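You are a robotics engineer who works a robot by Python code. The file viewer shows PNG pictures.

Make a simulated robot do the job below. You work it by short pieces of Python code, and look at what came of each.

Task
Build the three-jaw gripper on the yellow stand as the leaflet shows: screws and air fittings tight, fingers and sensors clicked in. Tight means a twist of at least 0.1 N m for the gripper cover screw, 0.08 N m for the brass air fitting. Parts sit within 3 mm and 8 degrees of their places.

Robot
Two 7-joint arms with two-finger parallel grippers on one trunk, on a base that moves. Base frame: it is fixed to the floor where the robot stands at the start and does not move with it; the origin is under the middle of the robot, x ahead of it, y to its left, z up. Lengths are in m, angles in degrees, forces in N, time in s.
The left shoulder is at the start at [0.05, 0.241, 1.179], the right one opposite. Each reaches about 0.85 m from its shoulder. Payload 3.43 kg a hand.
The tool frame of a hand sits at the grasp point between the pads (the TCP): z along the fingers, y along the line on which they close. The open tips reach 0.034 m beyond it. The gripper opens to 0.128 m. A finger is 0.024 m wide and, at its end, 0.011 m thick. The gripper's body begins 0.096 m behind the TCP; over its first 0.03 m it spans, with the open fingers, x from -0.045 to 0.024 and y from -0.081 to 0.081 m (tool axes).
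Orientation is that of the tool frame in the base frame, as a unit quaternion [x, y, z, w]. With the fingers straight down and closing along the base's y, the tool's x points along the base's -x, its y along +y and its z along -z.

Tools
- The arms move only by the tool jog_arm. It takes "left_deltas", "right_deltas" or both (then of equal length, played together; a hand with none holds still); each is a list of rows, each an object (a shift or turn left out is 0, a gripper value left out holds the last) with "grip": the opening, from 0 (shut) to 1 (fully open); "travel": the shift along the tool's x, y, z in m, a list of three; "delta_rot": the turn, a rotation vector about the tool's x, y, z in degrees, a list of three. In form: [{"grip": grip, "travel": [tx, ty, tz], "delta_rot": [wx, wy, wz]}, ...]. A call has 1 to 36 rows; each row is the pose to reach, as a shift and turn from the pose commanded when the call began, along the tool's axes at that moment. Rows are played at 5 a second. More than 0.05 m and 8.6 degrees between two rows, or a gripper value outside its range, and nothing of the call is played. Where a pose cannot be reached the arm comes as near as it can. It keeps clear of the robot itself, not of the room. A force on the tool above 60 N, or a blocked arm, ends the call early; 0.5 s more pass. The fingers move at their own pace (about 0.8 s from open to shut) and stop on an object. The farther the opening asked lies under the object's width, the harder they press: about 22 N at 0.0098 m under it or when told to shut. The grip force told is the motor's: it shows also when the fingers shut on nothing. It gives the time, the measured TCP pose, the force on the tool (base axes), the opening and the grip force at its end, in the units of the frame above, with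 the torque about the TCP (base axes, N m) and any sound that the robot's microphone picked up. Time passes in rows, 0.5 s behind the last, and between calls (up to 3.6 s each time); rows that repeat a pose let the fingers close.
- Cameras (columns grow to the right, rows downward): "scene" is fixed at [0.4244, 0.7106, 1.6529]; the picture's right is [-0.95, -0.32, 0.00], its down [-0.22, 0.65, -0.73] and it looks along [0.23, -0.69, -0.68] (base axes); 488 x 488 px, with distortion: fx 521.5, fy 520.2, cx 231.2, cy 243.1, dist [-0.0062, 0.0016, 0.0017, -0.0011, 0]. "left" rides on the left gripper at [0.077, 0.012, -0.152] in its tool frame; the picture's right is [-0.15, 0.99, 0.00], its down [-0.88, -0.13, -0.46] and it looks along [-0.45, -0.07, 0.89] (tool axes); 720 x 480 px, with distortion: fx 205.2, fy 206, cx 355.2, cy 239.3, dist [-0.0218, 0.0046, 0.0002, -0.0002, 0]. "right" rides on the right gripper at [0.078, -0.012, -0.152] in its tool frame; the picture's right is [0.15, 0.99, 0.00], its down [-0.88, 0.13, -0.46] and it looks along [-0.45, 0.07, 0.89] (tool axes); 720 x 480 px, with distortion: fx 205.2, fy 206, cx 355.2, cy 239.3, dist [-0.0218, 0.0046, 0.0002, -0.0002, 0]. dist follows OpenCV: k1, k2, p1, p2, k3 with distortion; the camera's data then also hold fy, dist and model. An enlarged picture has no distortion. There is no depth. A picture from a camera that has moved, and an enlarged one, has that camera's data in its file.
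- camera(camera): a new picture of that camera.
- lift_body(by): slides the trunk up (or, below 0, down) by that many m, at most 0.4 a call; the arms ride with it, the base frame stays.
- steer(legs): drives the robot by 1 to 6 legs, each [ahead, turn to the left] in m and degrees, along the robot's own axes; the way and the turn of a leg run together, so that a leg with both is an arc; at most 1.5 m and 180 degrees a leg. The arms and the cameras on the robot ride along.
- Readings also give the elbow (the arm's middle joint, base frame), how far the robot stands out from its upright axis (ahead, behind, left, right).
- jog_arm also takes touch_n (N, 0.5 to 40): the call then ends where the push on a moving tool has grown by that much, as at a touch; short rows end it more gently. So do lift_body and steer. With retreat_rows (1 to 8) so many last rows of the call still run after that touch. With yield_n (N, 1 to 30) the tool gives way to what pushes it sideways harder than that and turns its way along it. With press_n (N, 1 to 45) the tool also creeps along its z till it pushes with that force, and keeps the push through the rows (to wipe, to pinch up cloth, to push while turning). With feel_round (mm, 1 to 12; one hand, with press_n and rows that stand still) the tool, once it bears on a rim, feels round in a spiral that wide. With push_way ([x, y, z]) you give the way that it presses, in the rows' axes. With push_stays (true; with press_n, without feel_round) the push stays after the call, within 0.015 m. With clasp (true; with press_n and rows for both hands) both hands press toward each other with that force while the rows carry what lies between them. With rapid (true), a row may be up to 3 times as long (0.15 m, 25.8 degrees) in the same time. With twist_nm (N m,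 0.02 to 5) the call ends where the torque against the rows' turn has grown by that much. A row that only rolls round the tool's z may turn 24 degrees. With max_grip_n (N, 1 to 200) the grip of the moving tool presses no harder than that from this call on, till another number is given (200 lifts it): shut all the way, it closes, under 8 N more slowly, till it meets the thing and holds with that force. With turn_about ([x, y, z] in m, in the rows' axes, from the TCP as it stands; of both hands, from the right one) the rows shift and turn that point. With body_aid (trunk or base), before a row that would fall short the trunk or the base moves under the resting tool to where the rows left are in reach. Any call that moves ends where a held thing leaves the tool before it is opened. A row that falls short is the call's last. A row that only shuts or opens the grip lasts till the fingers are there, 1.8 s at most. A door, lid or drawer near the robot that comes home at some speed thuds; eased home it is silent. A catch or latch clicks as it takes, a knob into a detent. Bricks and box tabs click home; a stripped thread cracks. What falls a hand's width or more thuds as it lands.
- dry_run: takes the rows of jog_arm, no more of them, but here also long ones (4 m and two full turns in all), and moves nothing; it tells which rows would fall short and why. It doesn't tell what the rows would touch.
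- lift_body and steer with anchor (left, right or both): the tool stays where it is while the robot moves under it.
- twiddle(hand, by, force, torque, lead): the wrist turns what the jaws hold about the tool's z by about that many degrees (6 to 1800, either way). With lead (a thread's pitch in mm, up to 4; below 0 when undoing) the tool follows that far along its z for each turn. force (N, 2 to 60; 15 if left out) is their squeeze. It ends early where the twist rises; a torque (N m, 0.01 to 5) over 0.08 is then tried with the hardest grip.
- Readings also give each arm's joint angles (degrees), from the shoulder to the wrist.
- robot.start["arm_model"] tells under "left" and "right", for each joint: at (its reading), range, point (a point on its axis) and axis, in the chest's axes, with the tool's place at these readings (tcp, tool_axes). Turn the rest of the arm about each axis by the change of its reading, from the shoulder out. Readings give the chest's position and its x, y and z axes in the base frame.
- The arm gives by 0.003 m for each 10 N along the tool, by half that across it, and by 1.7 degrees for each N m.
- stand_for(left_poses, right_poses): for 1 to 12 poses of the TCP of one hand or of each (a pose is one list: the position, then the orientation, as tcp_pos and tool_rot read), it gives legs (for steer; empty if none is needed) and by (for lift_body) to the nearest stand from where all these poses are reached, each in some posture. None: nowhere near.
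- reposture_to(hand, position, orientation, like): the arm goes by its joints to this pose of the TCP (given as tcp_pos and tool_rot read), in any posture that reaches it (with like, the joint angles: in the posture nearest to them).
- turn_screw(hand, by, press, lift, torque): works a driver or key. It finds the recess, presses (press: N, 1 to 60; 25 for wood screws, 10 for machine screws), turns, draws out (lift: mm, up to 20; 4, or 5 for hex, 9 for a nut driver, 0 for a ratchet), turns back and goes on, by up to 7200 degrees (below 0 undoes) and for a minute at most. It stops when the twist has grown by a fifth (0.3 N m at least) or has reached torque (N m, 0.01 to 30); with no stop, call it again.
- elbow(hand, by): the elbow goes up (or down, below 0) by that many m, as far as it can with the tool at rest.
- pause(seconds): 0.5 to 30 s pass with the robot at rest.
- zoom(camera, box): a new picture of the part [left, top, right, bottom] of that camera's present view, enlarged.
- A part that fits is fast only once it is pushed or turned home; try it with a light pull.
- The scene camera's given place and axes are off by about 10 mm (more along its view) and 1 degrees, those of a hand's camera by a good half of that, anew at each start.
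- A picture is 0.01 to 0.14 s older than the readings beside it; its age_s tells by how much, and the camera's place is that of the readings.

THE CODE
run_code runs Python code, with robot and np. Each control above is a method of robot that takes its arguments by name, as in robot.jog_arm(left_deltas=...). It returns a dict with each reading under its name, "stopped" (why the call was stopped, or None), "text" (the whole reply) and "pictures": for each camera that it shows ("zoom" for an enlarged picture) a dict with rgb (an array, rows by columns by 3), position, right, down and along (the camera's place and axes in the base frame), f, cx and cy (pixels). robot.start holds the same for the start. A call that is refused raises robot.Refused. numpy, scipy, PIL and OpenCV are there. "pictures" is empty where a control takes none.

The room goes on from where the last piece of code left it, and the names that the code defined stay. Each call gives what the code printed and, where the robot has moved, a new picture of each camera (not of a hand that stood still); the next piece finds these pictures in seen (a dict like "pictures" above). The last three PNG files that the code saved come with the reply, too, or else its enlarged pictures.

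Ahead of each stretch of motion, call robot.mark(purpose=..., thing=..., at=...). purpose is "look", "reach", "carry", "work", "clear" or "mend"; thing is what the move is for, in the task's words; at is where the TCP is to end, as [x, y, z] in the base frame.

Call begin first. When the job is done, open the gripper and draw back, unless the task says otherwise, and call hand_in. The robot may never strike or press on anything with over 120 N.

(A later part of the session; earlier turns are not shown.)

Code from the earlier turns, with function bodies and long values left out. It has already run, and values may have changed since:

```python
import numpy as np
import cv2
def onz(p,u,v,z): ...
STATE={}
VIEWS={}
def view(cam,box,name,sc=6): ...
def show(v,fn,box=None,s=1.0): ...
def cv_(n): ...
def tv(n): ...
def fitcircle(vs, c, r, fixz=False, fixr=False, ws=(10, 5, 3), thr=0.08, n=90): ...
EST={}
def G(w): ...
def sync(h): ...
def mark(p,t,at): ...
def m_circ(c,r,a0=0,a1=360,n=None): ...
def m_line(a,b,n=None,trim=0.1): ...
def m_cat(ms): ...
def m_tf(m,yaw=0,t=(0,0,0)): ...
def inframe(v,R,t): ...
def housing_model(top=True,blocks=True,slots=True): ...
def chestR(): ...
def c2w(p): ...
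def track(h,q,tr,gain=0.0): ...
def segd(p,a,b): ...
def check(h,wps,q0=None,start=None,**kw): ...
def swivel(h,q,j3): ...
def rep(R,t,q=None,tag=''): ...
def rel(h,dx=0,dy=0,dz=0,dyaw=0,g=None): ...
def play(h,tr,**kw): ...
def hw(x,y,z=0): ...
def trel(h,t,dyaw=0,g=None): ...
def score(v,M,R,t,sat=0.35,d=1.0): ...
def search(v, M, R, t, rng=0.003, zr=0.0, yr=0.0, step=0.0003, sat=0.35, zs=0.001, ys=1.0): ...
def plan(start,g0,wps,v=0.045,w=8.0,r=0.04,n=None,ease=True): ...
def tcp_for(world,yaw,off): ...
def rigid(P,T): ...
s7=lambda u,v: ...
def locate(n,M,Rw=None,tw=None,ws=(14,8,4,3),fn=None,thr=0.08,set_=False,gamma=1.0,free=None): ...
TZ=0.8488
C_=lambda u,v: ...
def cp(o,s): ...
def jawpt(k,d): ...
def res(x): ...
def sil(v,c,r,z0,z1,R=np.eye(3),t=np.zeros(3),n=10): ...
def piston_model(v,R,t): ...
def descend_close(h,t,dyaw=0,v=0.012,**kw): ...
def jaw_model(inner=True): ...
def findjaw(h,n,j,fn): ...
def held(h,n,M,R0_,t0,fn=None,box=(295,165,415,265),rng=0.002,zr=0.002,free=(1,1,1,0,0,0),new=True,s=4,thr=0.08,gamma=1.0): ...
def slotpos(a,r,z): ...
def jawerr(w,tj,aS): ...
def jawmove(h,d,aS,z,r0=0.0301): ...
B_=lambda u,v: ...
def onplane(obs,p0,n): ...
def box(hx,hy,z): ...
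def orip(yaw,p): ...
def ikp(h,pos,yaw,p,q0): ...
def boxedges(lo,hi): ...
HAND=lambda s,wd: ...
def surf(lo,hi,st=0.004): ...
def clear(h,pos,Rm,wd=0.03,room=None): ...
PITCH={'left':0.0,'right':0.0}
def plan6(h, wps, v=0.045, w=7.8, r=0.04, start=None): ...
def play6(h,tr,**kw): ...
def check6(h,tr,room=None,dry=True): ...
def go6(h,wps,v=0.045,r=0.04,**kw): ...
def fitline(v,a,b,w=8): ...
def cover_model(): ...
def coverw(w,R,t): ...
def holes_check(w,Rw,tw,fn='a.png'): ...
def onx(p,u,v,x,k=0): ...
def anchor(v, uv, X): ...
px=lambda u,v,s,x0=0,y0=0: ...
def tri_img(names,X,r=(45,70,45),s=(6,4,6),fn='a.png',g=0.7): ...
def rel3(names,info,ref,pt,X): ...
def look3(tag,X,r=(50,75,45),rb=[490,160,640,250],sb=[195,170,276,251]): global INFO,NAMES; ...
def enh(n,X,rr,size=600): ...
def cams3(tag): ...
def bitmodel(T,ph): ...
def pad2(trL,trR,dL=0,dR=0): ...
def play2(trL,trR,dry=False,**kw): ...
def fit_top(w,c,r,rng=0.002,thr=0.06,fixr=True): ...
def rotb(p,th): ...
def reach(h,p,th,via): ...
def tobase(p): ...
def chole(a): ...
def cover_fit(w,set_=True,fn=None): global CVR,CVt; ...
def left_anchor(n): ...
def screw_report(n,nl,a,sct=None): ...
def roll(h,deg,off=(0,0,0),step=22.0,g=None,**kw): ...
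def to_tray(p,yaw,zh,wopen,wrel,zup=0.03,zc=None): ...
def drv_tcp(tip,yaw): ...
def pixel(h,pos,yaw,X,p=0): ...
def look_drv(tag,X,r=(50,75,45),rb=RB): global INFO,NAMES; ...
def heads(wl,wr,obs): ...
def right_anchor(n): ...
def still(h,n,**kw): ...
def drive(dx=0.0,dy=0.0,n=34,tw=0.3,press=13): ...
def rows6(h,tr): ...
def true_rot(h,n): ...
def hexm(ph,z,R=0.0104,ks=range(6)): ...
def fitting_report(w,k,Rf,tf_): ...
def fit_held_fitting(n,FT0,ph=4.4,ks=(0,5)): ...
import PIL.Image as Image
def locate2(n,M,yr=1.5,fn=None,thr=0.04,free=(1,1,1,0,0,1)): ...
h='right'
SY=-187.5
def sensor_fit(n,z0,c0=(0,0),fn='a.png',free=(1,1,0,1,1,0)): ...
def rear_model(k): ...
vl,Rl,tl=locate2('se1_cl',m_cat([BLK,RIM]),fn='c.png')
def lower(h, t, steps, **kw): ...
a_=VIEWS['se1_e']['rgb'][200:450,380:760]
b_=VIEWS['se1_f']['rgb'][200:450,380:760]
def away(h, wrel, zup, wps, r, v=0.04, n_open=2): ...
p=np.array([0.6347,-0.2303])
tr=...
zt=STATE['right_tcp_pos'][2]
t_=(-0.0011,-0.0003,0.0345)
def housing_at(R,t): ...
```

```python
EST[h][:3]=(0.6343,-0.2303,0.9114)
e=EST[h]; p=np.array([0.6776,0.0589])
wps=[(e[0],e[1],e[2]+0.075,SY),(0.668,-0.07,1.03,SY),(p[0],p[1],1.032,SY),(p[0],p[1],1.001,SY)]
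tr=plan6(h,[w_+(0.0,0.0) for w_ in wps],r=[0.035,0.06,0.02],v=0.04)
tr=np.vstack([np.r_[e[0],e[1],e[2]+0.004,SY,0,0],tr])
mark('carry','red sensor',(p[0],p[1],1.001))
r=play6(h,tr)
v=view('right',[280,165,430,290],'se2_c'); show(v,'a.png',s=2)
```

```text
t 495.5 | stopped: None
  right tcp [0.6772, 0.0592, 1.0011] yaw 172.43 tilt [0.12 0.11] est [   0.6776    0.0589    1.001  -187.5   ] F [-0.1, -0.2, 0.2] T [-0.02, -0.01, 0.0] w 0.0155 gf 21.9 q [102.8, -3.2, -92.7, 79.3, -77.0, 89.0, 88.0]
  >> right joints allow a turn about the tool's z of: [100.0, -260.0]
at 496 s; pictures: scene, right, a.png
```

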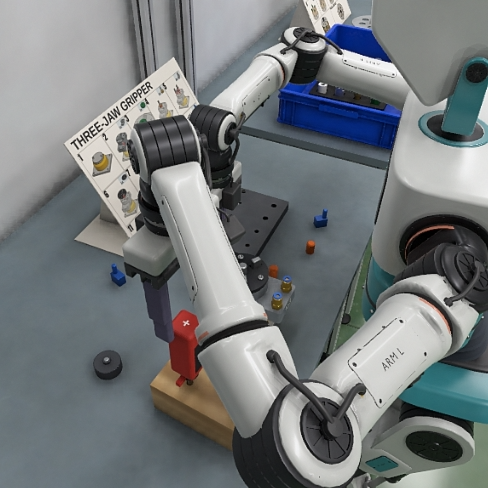

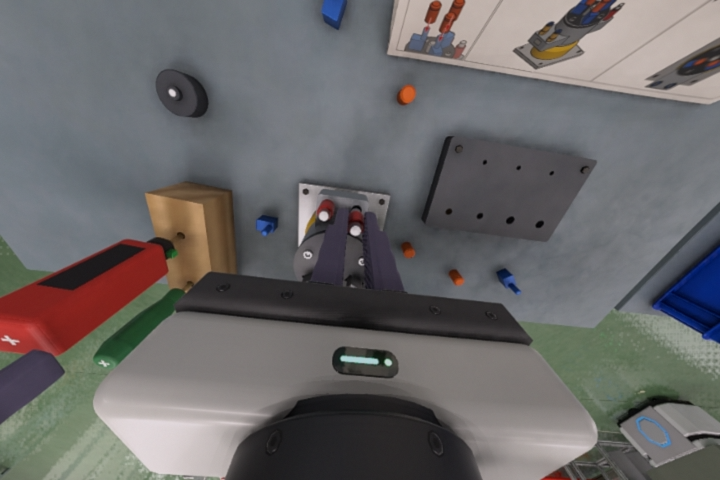

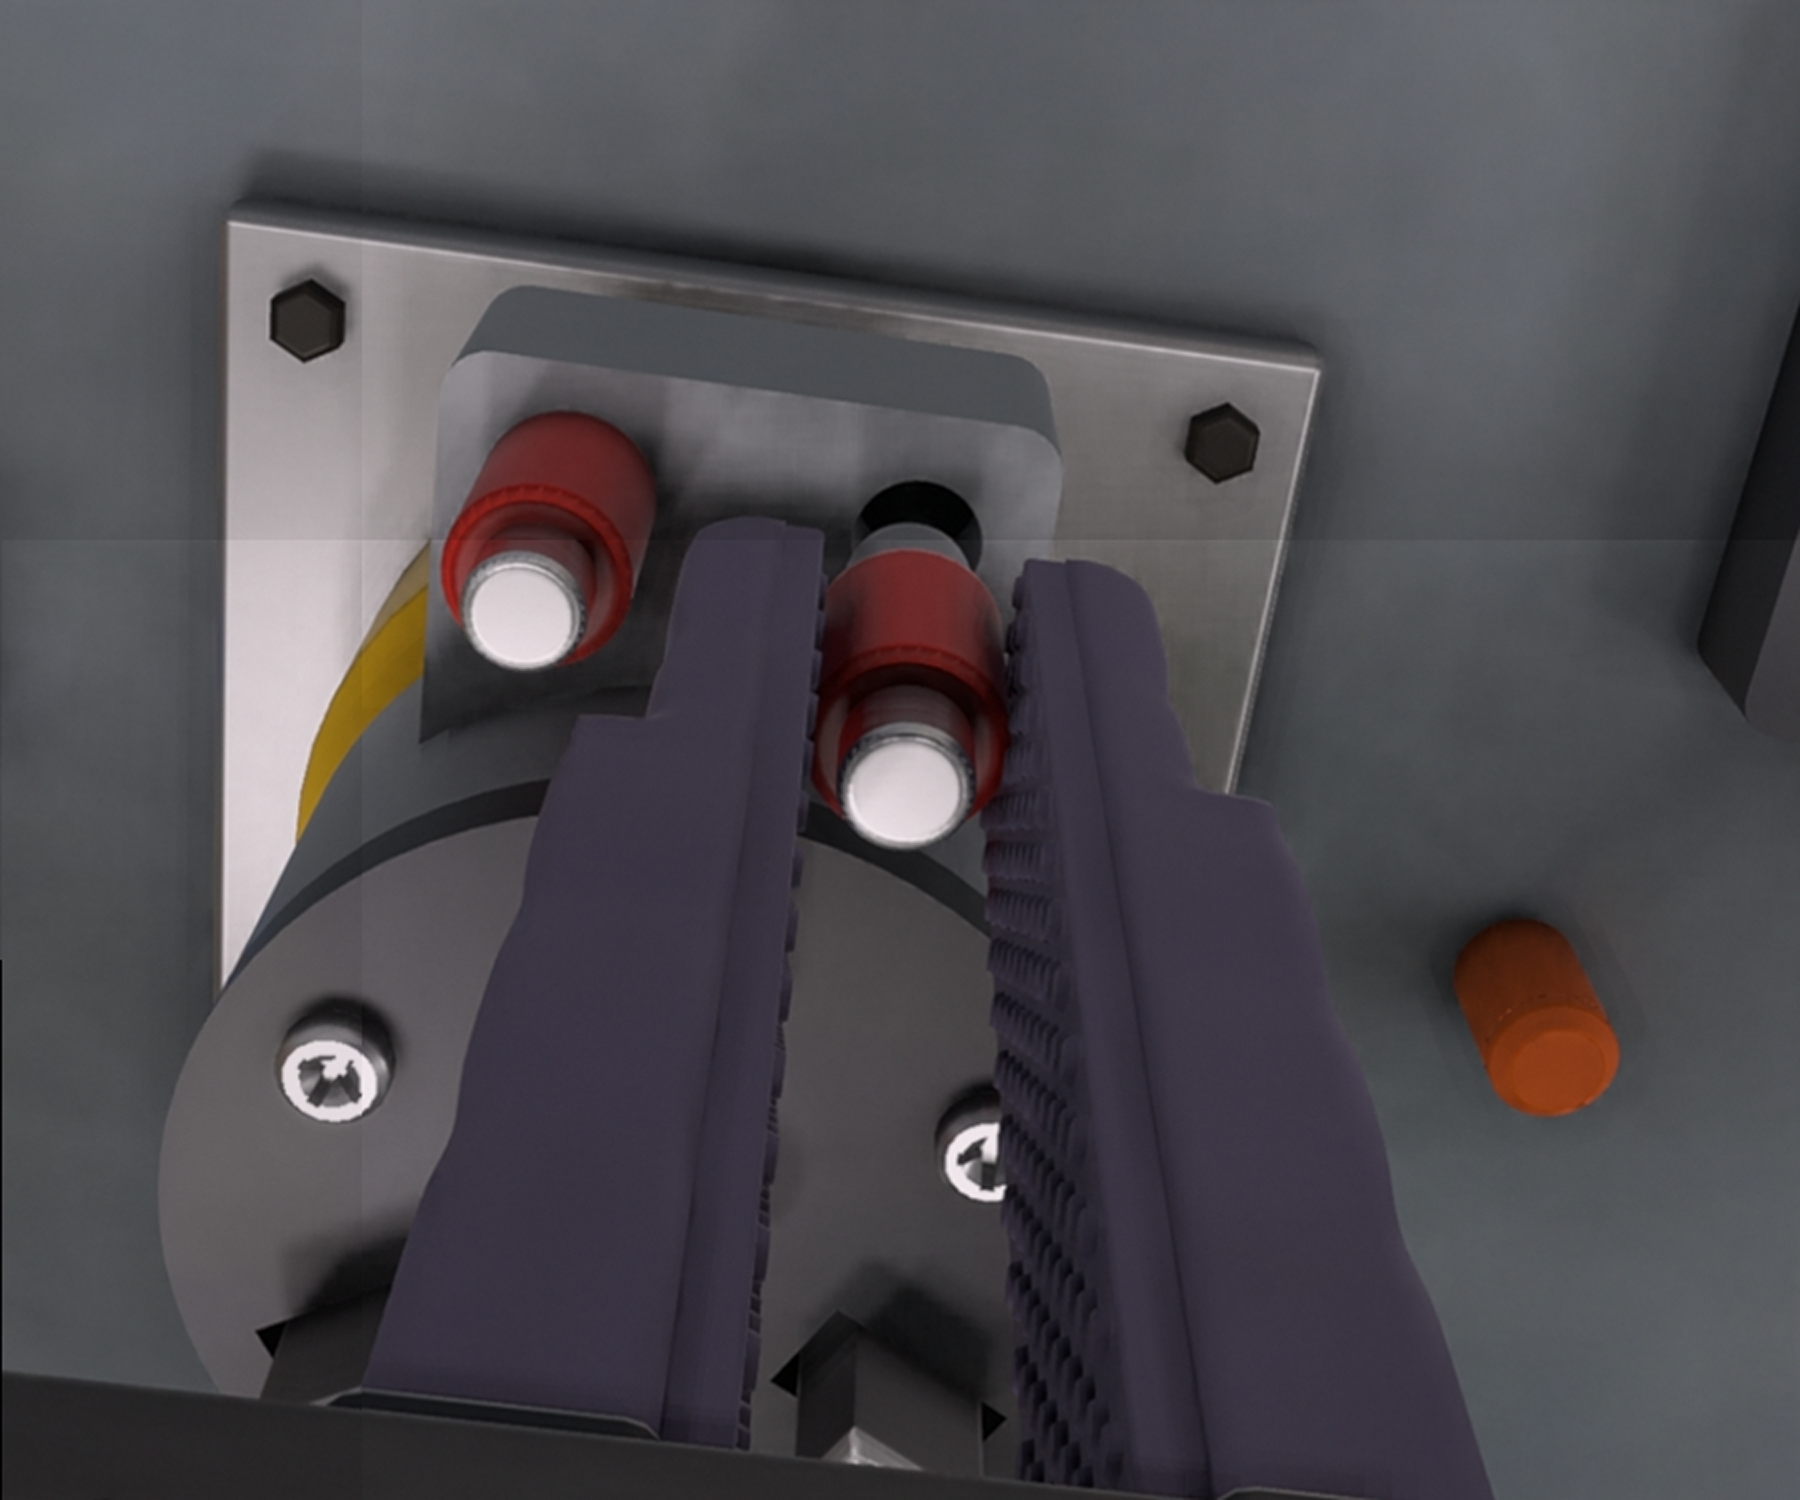

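```python
RM2=m_cat([m_circ((-0.066,0.017,-0.022),0.0062,100,260,n=40),m_line((-0.079,-0.024,-0.022),(-0.079,0.024,-0.022)),m_line((-0.074,-0.030,-0.022),(-0.042,-0.030,-0.022)),m_line((-0.074,0.030,-0.022),(-0.066,0.030,-0.022)),
  m_circ((-0.0006,0,0.008),0.048,190,280,n=40),m_circ((-0.0006,0,0.008),0.048,140,160,n=15)])
v,R,t=locate2('se2_c',RM2,fn='a.png')
ht=v['Rt'].T@(R@[-0.066,0.017,-0.022]+t-v['pt']); print('hole in tool',ht.round(5))
Rs_,ts_=sensor_fit('se2_c',0.0089,fn='b.png')
wt=tv('se2_c')
x,q,n=fitcircle([(wt,(-60,60))],[0,0,0.0089+0.0465],0.0059,fixz=True,ws=(5,3,2),thr=0.04); print('stem',x.round(5),q,n)
c1=R@[-0.066,-0.017,-0.022]+t
for z in (0.030,0.031,0.032): print(z,((fit_top(v,c1+[0,0,z],0.0055)[0][:3]-c1)*1000).round(2))
```

```text
se2_c housing at [-0.06  0.54  0.61] yaw 172.21 (0.2, 159, 170)
hole in tool [0.001  0.0008 0.064 ]
sensor top [ 0.0004 -0.0001  0.0089] lean [-0.55 -0.15] base [ 0.0001 -0.0001  0.0399] (0.33, 55, 80)
stem [0.0002 0.     0.0554 0.0059] 0.08 [90]
0.03 [-0.48  0.15 30.  ]
0.031 [-0.12 -0.05 31.  ]
0.032 [ 0.23 -0.29 32.  ]
at 496 s; pictures: a.png, b.png
```

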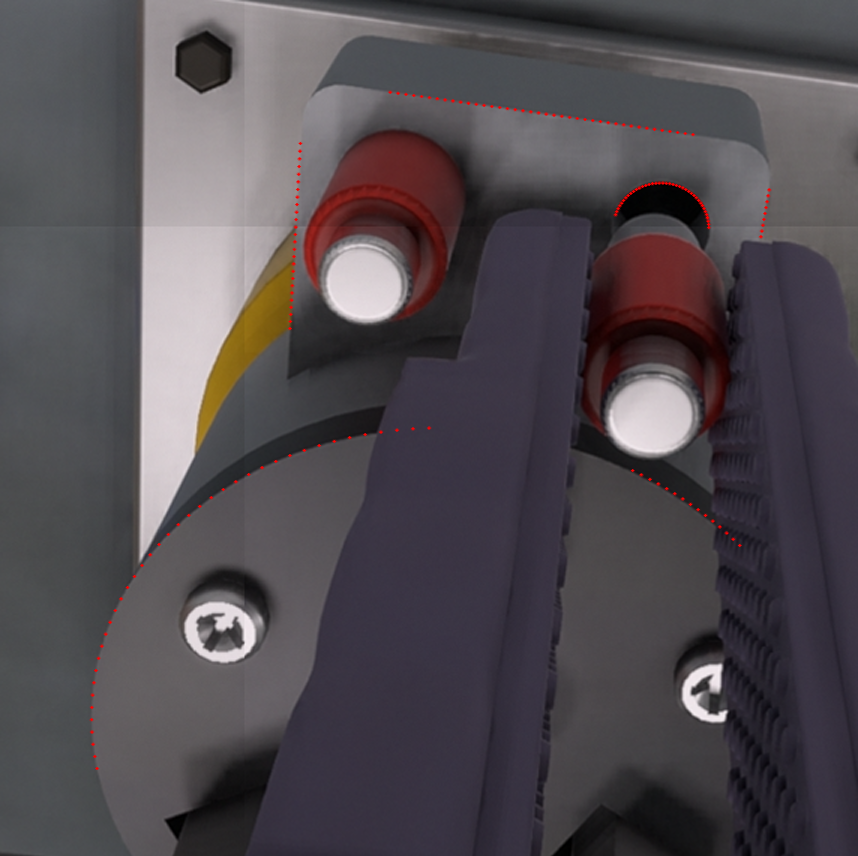

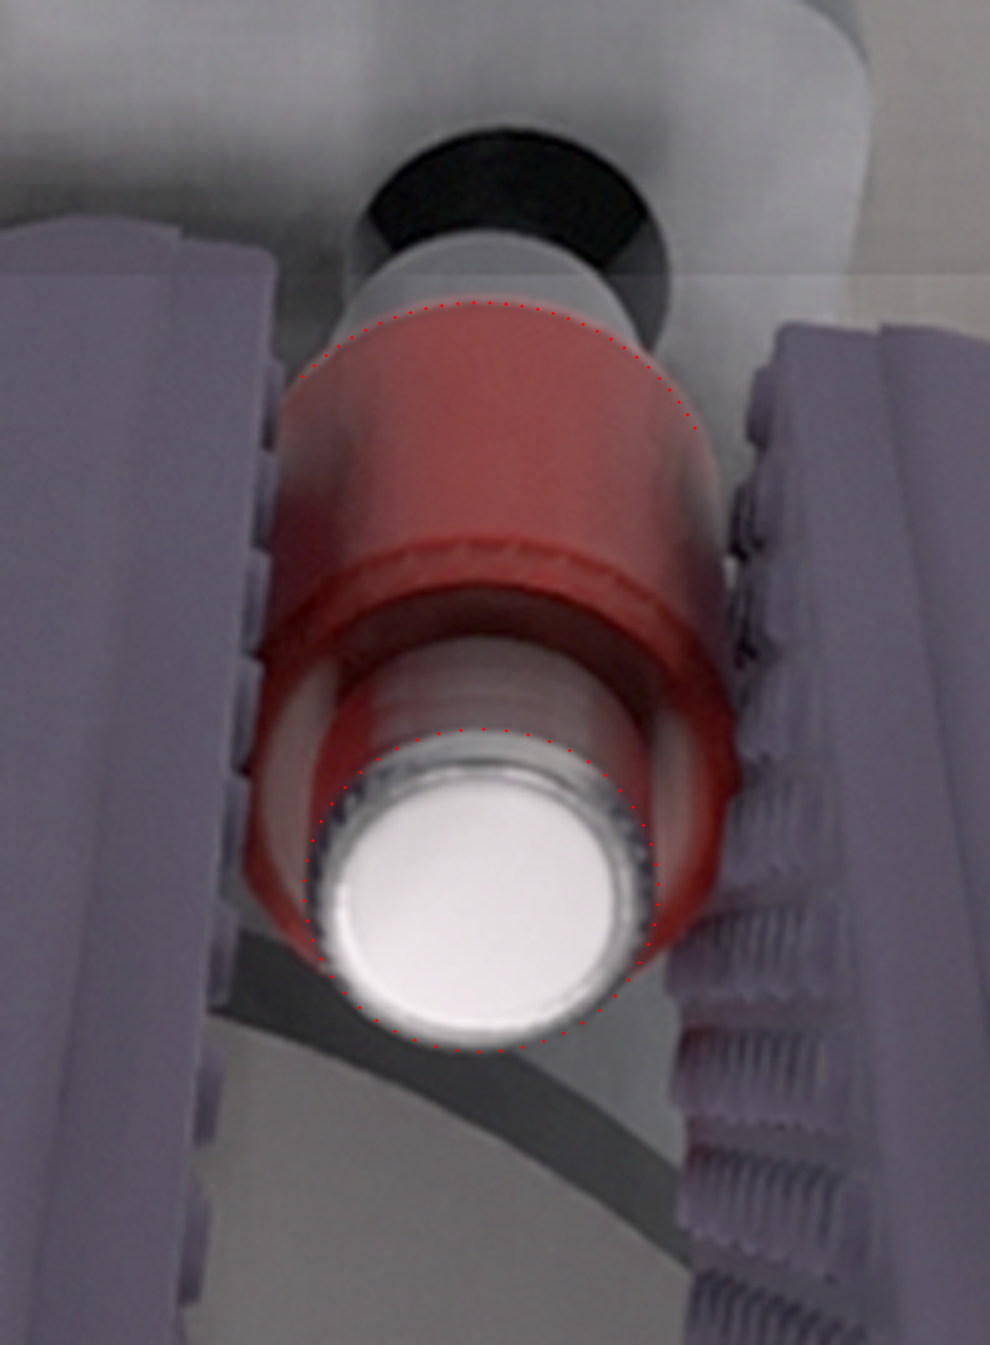

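```python
mark('carry','red sensor',trel(h,(0.0009,0.0006,0.024)))
r=lower(h,(0.0009,0.0006),[0.002,0.0045,0.0065,0.008,0.0095,0.011,0.013,0.015,0.017,0.019,0.021],touch_n=4)
v=view('right',[280,165,430,290],'se2_d')
v,R,t=locate2('se2_d',RM2,fn='a.png')
ht=v['Rt'].T@(R@[-0.066,0.017,-0.022]+t-v['pt']); print('hole in tool',ht.round(5))
Rs_,ts_=sensor_fit('se2_d',0.0089,fn='b.png')
```

```text
t 498.0 | stopped: None
  right tcp [0.6769, 0.0579, 0.9797] yaw 172.43 tilt [ 0.11 -0.01] est [   0.6784    0.0582    0.98   -187.5   ] F [-0.9, 1.0, 0.9] T [0.01, 0.01, -0.01] w 0.0155 gf 22.0 q [100.8, -3.0, -94.3, 80.1, -78.6, 87.0, 88.2]
  >> right joints allow a turn about the tool's z of: [90.0, -260.0]
se2_d housing at [-0.77  0.37  1.  ] yaw 172.23 (0.3, 114, 170)
hole in tool [ 0.0003 -0.      0.0424]
sensor top [ 0.0005 -0.0001  0.0089] lean [ 0.09 -0.05] base [ 0.0006 -0.0001  0.0399] (0.25, 57, 80)
at 498 s; pictures: scene, right, a.png, b.png
```

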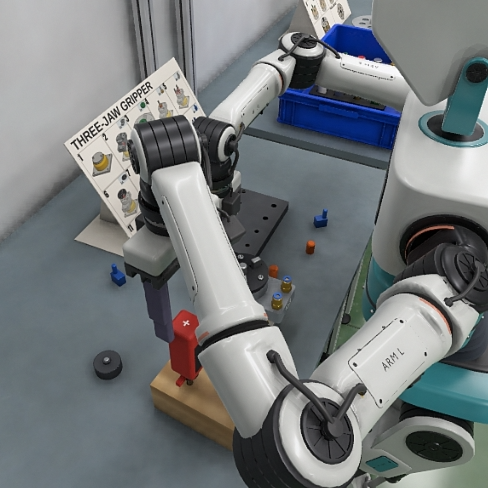

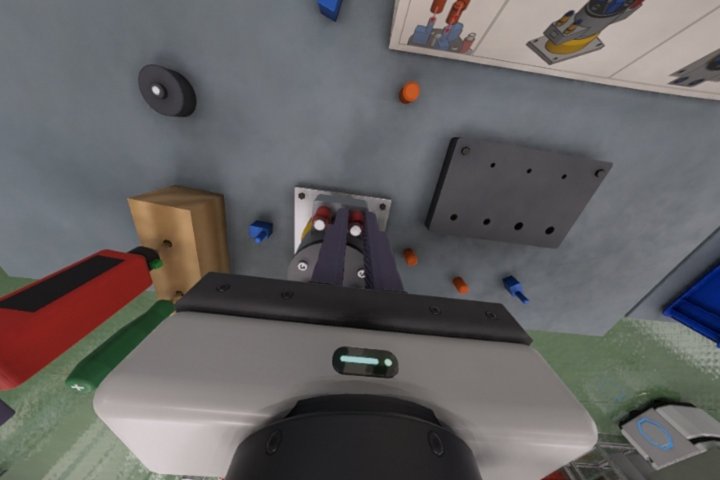

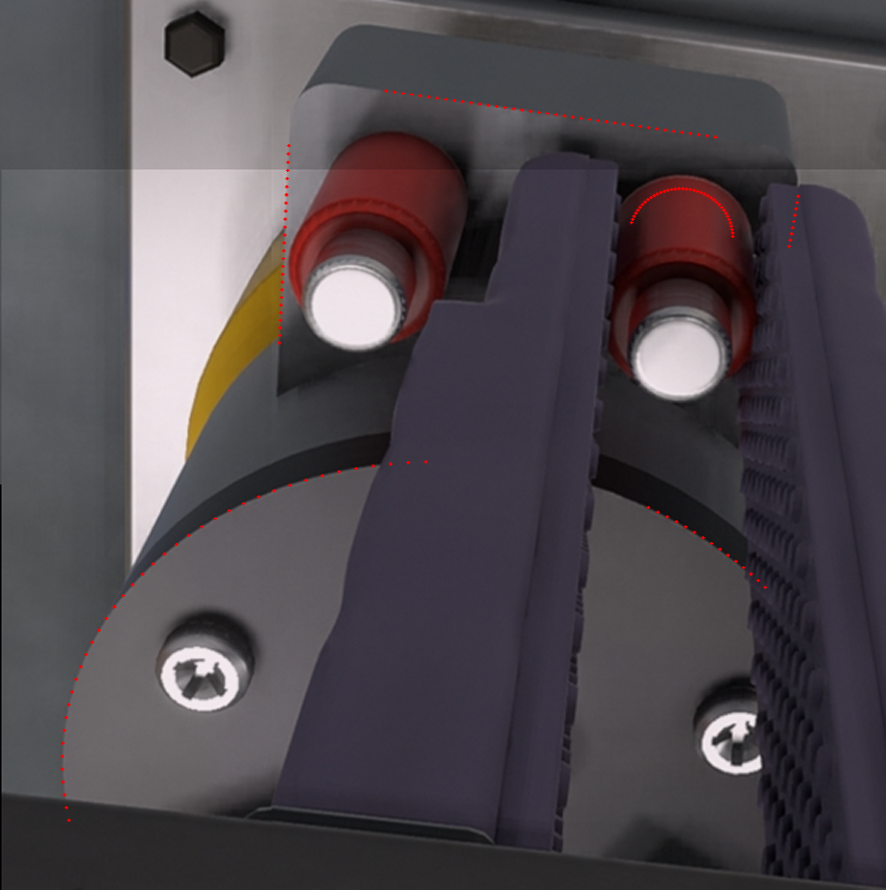

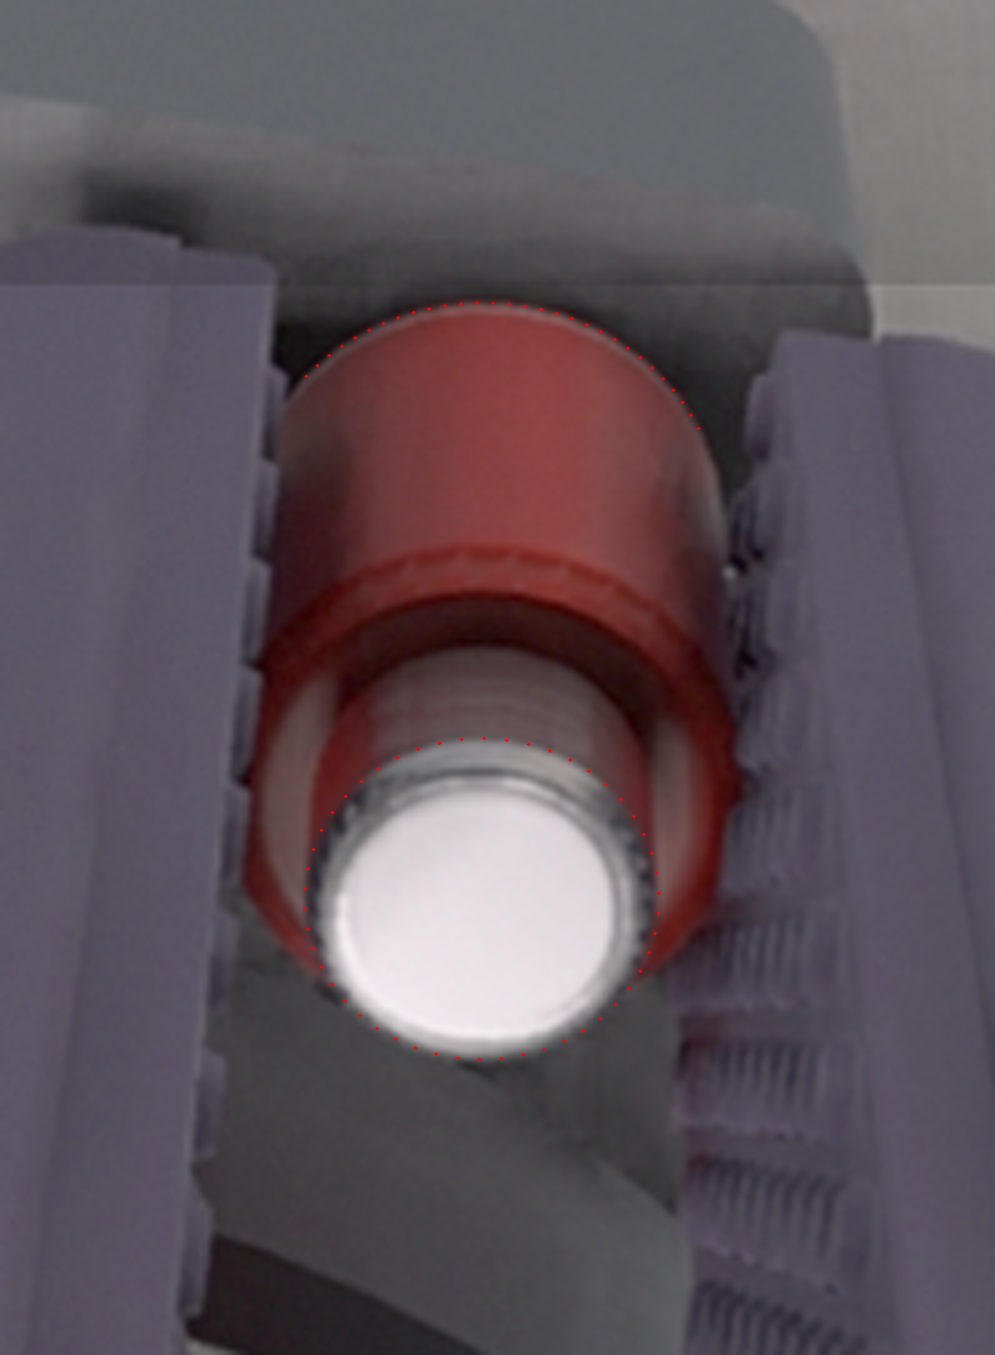

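```python
mark('work','red sensor',trel(h,(0,0,0.0025)))
r=lower(h,(0,0),[0.001,0.002,0.003,0.004,0.0052,0.0064,0.0076,0.0088,0.010],touch_n=14)
if 'snap' in r['text'] or 'click' in r['text']:
    r=lower(h,(0,0),[-0.0006,-0.0012,-0.0018,-0.0024,-0.003],touch_n=4)
v=view('right',[280,165,430,290],'se2_e')
v,R,t=locate2('se2_e',RM2,fn='a.png')
ht=v['Rt'].T@(R@[-0.066,0.017,-0.022]+t-v['pt']); print('hole in tool',ht.round(5))
Rs_,ts_=sensor_fit('se2_e',0.0089,fn='b.png')
```

```text
t 500.1 | stopped: None
  right tcp [0.6764, 0.0589, 0.9784] yaw 172.43 tilt [0.13 0.22] est [   0.6784    0.0582    0.97   -187.5   ] F [-3.5, -0.5, 12.5] T [-0.01, 0.16, 0.01] w 0.0155 gf 21.7 q [100.5, -3.0, -94.5, 80.0, -78.8, 86.8, 88.1]
  >> right joints allow a turn about the tool's z of: [90.0, -260.0]
  >> heard: snap
t 501.3 | stopped: None
  right tcp [0.6764, 0.0589, 0.9784] yaw 172.43 tilt [0.13 0.22] est [   0.6784    0.0582    0.973  -187.5   ] F [-3.8, 0.2, 10.0] T [-0.06, 0.09, 0.02] w 0.0155 gf 22.0 q [100.5, -3.0, -94.5, 80.0, -78.7, 86.8, 88.1]
  >> right joints allow a turn about the tool's z of: [90.0, -260.0]
se2_e housing at [-0.52  1.33  1.53] yaw 172.15 (0.29, 113, 170)
hole in tool [0.0006 0.0001 0.0398]
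sensor top [ 0.0005 -0.0001  0.0089] lean [-0.26  0.36] base [0.0003 0.0001 0.0399] (0.43, 54, 80)
at 501 s; pictures: scene, a.png, b.png
```

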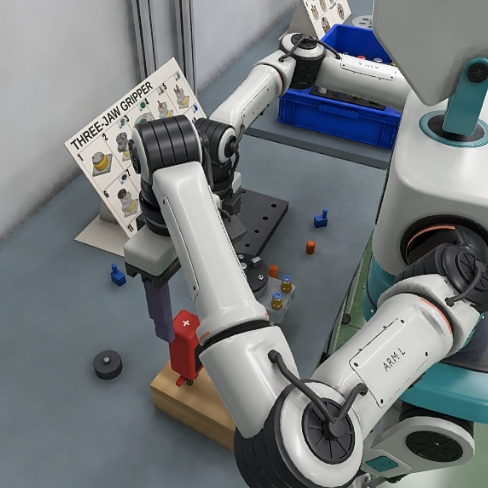

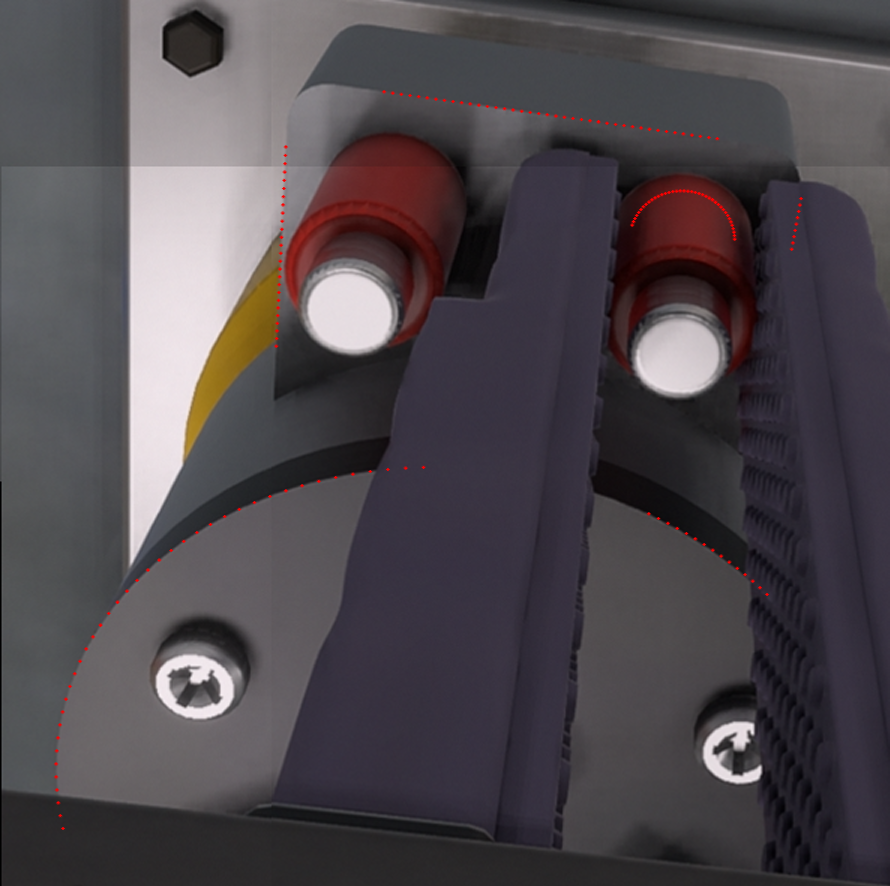

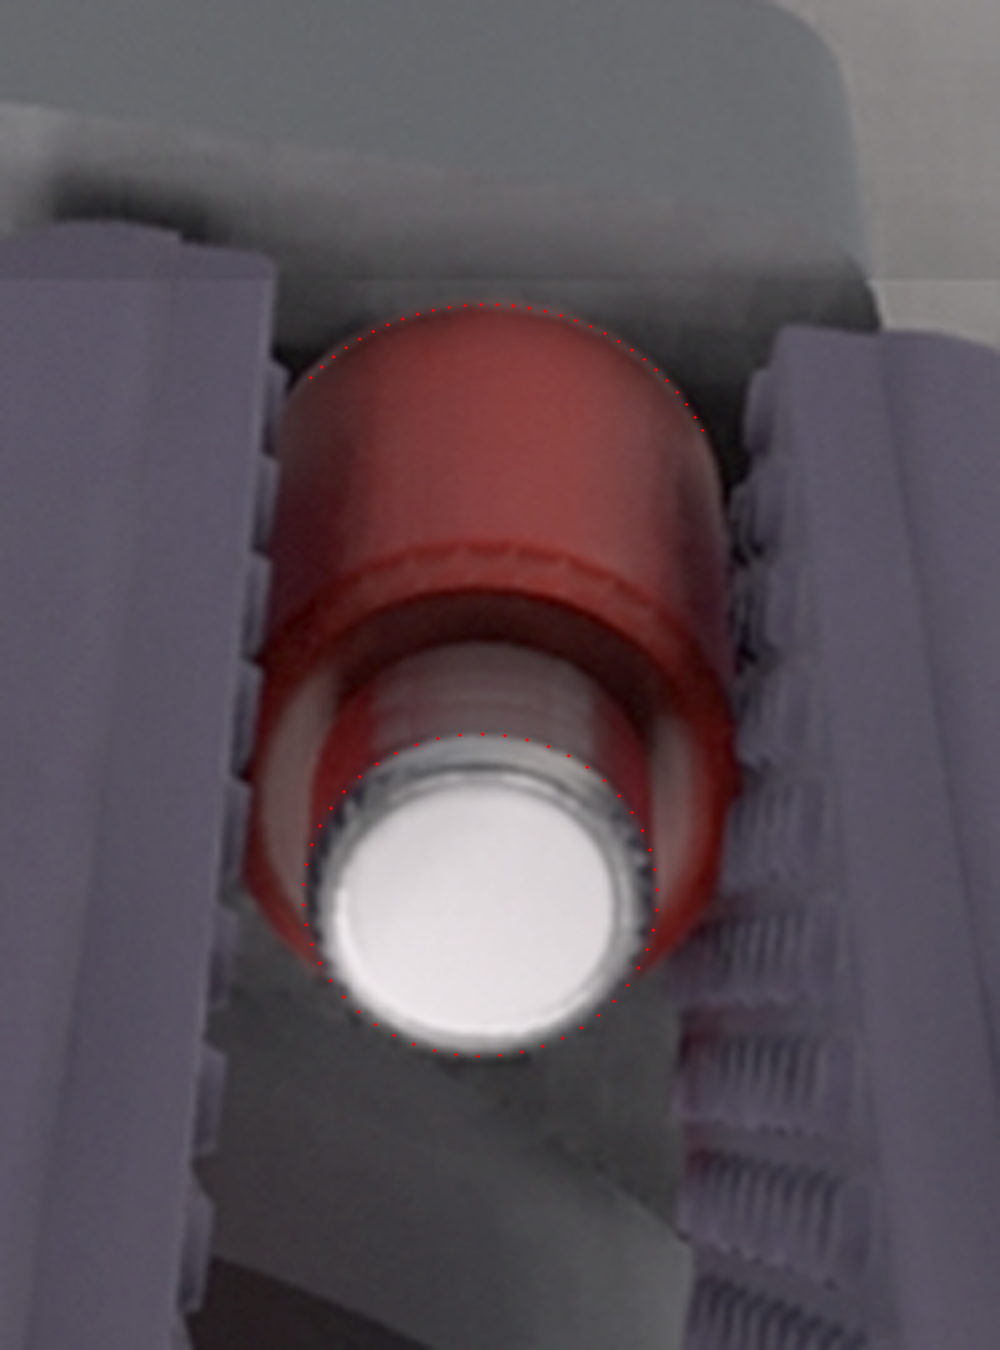

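```python
mark('work','red sensor',(0.6775,0.0585,0.979))
r=lower(h,(0,0),[-0.0015,-0.003,-0.004,-0.005,-0.0057,-0.0064,-0.007,-0.0076],touch_n=13)
v=view('right',[280,165,430,290],'se2_f')
v,R,t=locate2('se2_f',RM2,fn='a.png')
ht=v['Rt'].T@(R@[-0.066,0.017,-0.022]+t-v['pt']); print('hole in tool',ht.round(5))
Rs_,ts_=sensor_fit('se2_f',0.0089,fn='b.png')
```

```text
t 503.1 | stopped: None
  right tcp [0.6765, 0.059, 0.9784] yaw 172.55 tilt [0.12 0.11] est [   0.6784    0.0582    0.9806 -187.5   ] F [-2.0, -0.2, -5.5] T [0.01, 0.03, 0.06] w 0.0155 gf 21.7 q [100.7, -3.1, -94.5, 80.1, -78.7, 86.9, 88.2]
  >> right joints allow a turn about the tool's z of: [90.0, -260.0]
se2_f housing at [-0.44  0.46  1.95] yaw 172.34 (0.33, 107, 170)
hole in tool [0.0006 0.0001 0.0397]
sensor top [ 0.0005 -0.0001  0.0089] lean [-0.26  0.41] base [0.0003 0.0001 0.0399] (0.45, 56, 80)
at 503 s; pictures: scene, a.png, b.png
```

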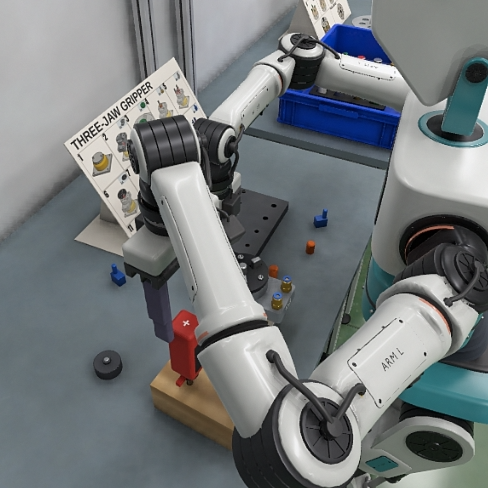

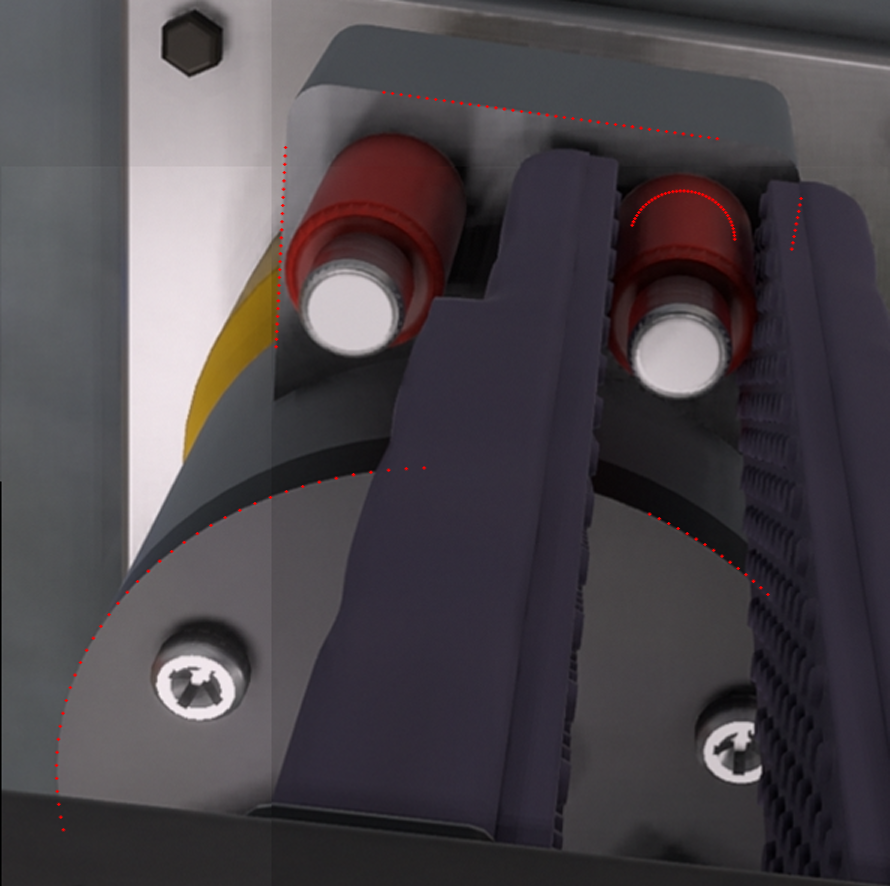

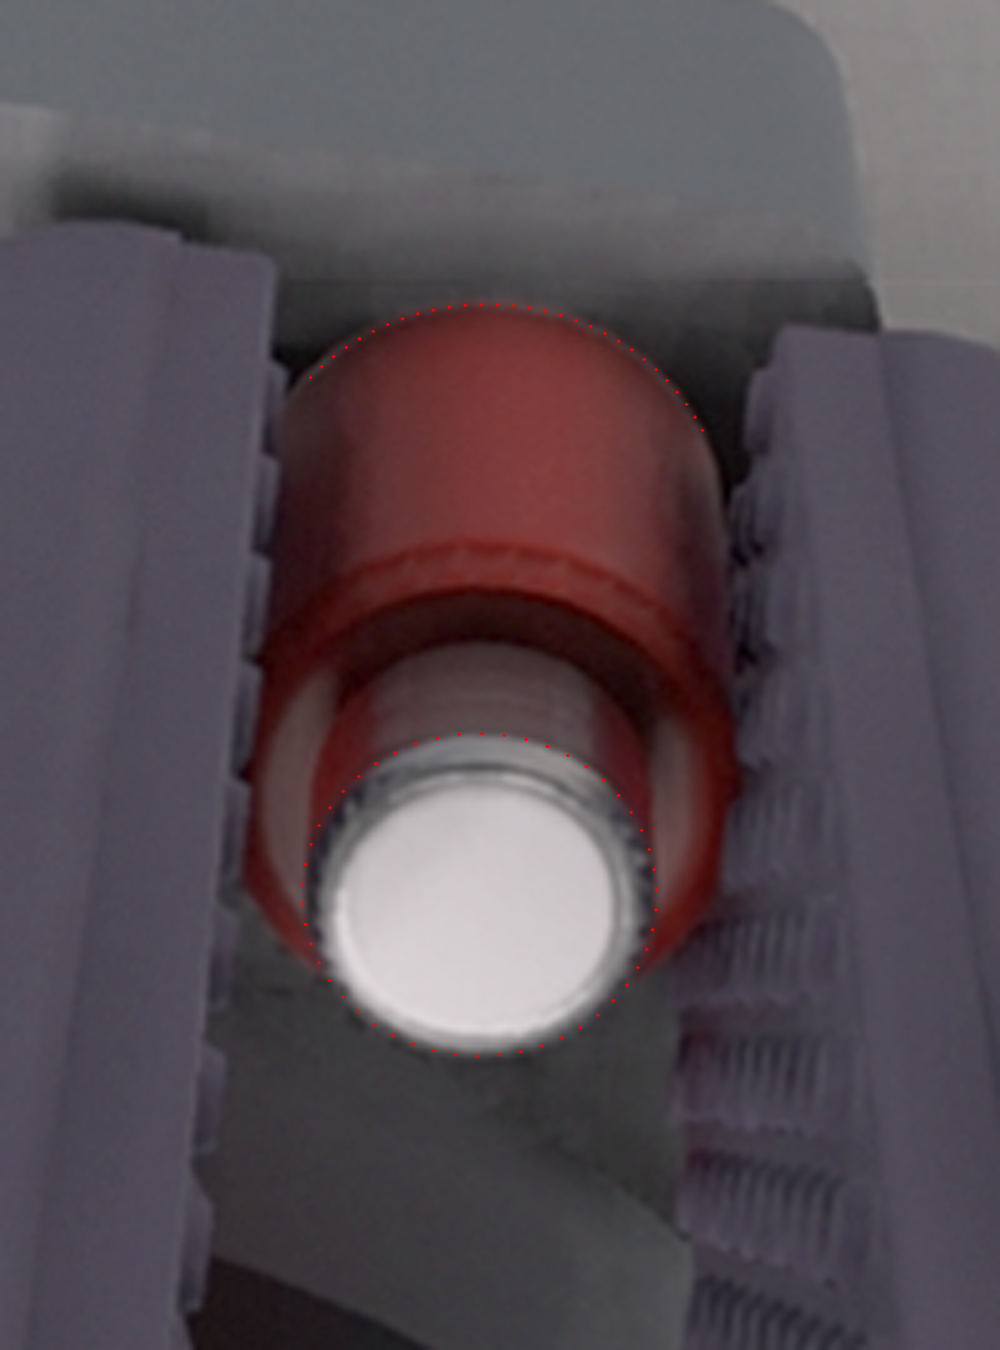

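```python
def fin_model(top=True,bot=(),pin=True,po=0.007,L=0.013,W=0.009,H=0.022,PH=0.044):
    # origin: middle of the underside, +x toward the pin, z up
    C=[(L,W),(-L,W),(-L,-W),(L,-W)]; ms=[]
    for k in range(4):
        a,b=C[k],C[(k+1)%4]
        if top is True or (top and k in top): ms.append(m_line(a+(H,),b+(H,),trim=0.12))
        if k in bot: ms.append(m_line(a+(0,),b+(0,),trim=0.12))
    if pin: ms.append(m_circ((po,0,PH),0.003,n=24))
    return m_cat(ms)
a=cv_('finL2_s')
B0=[onz(a,*px(u,v_,3,0,0),TZ) for u,v_ in ((393,551),(538,668),(658,582))]
print(np.round(B0,4),np.linalg.norm(B0[0]-B0[1]),np.linalg.norm(B0[2]-B0[1]),np.degrees(np.arctan2(*(B0[0]-B0[1])[1::-1])),np.degrees(np.arctan2(*(B0[2]-B0[1])[1::-1])))
cL2=(B0[0]+B0[2])/2; print(cL2)
for z in (0.891,0.893,0.895): print(onz(a,*px(427,268,3,0,0),z).round(4))
v=view('right',[295,0,365,40],'finL2_r'); show(v,'a.png',s=2)
v=view('right',[230,200,300,260],'finL1_r'); show(v,'b.png',s=3)
v=view('right',[485,260,555,320],'finR_r'); show(v,'c.png',s=3)
```

```text
[[0.8967 0.0864 0.8488]
 [0.8725 0.0973 0.8488]
 [0.8655 0.0811 0.8488]] 0.026565367917286975 0.017686918823617215 -24.403035404835748 -113.31285512093824
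[0.8811 0.0837 0.8488]
[0.8889 0.0791 0.891 ]
[0.8877 0.0807 0.893 ]
[0.8865 0.0824 0.895 ]
at 503 s; pictures: a.png, b.png, c.png
```

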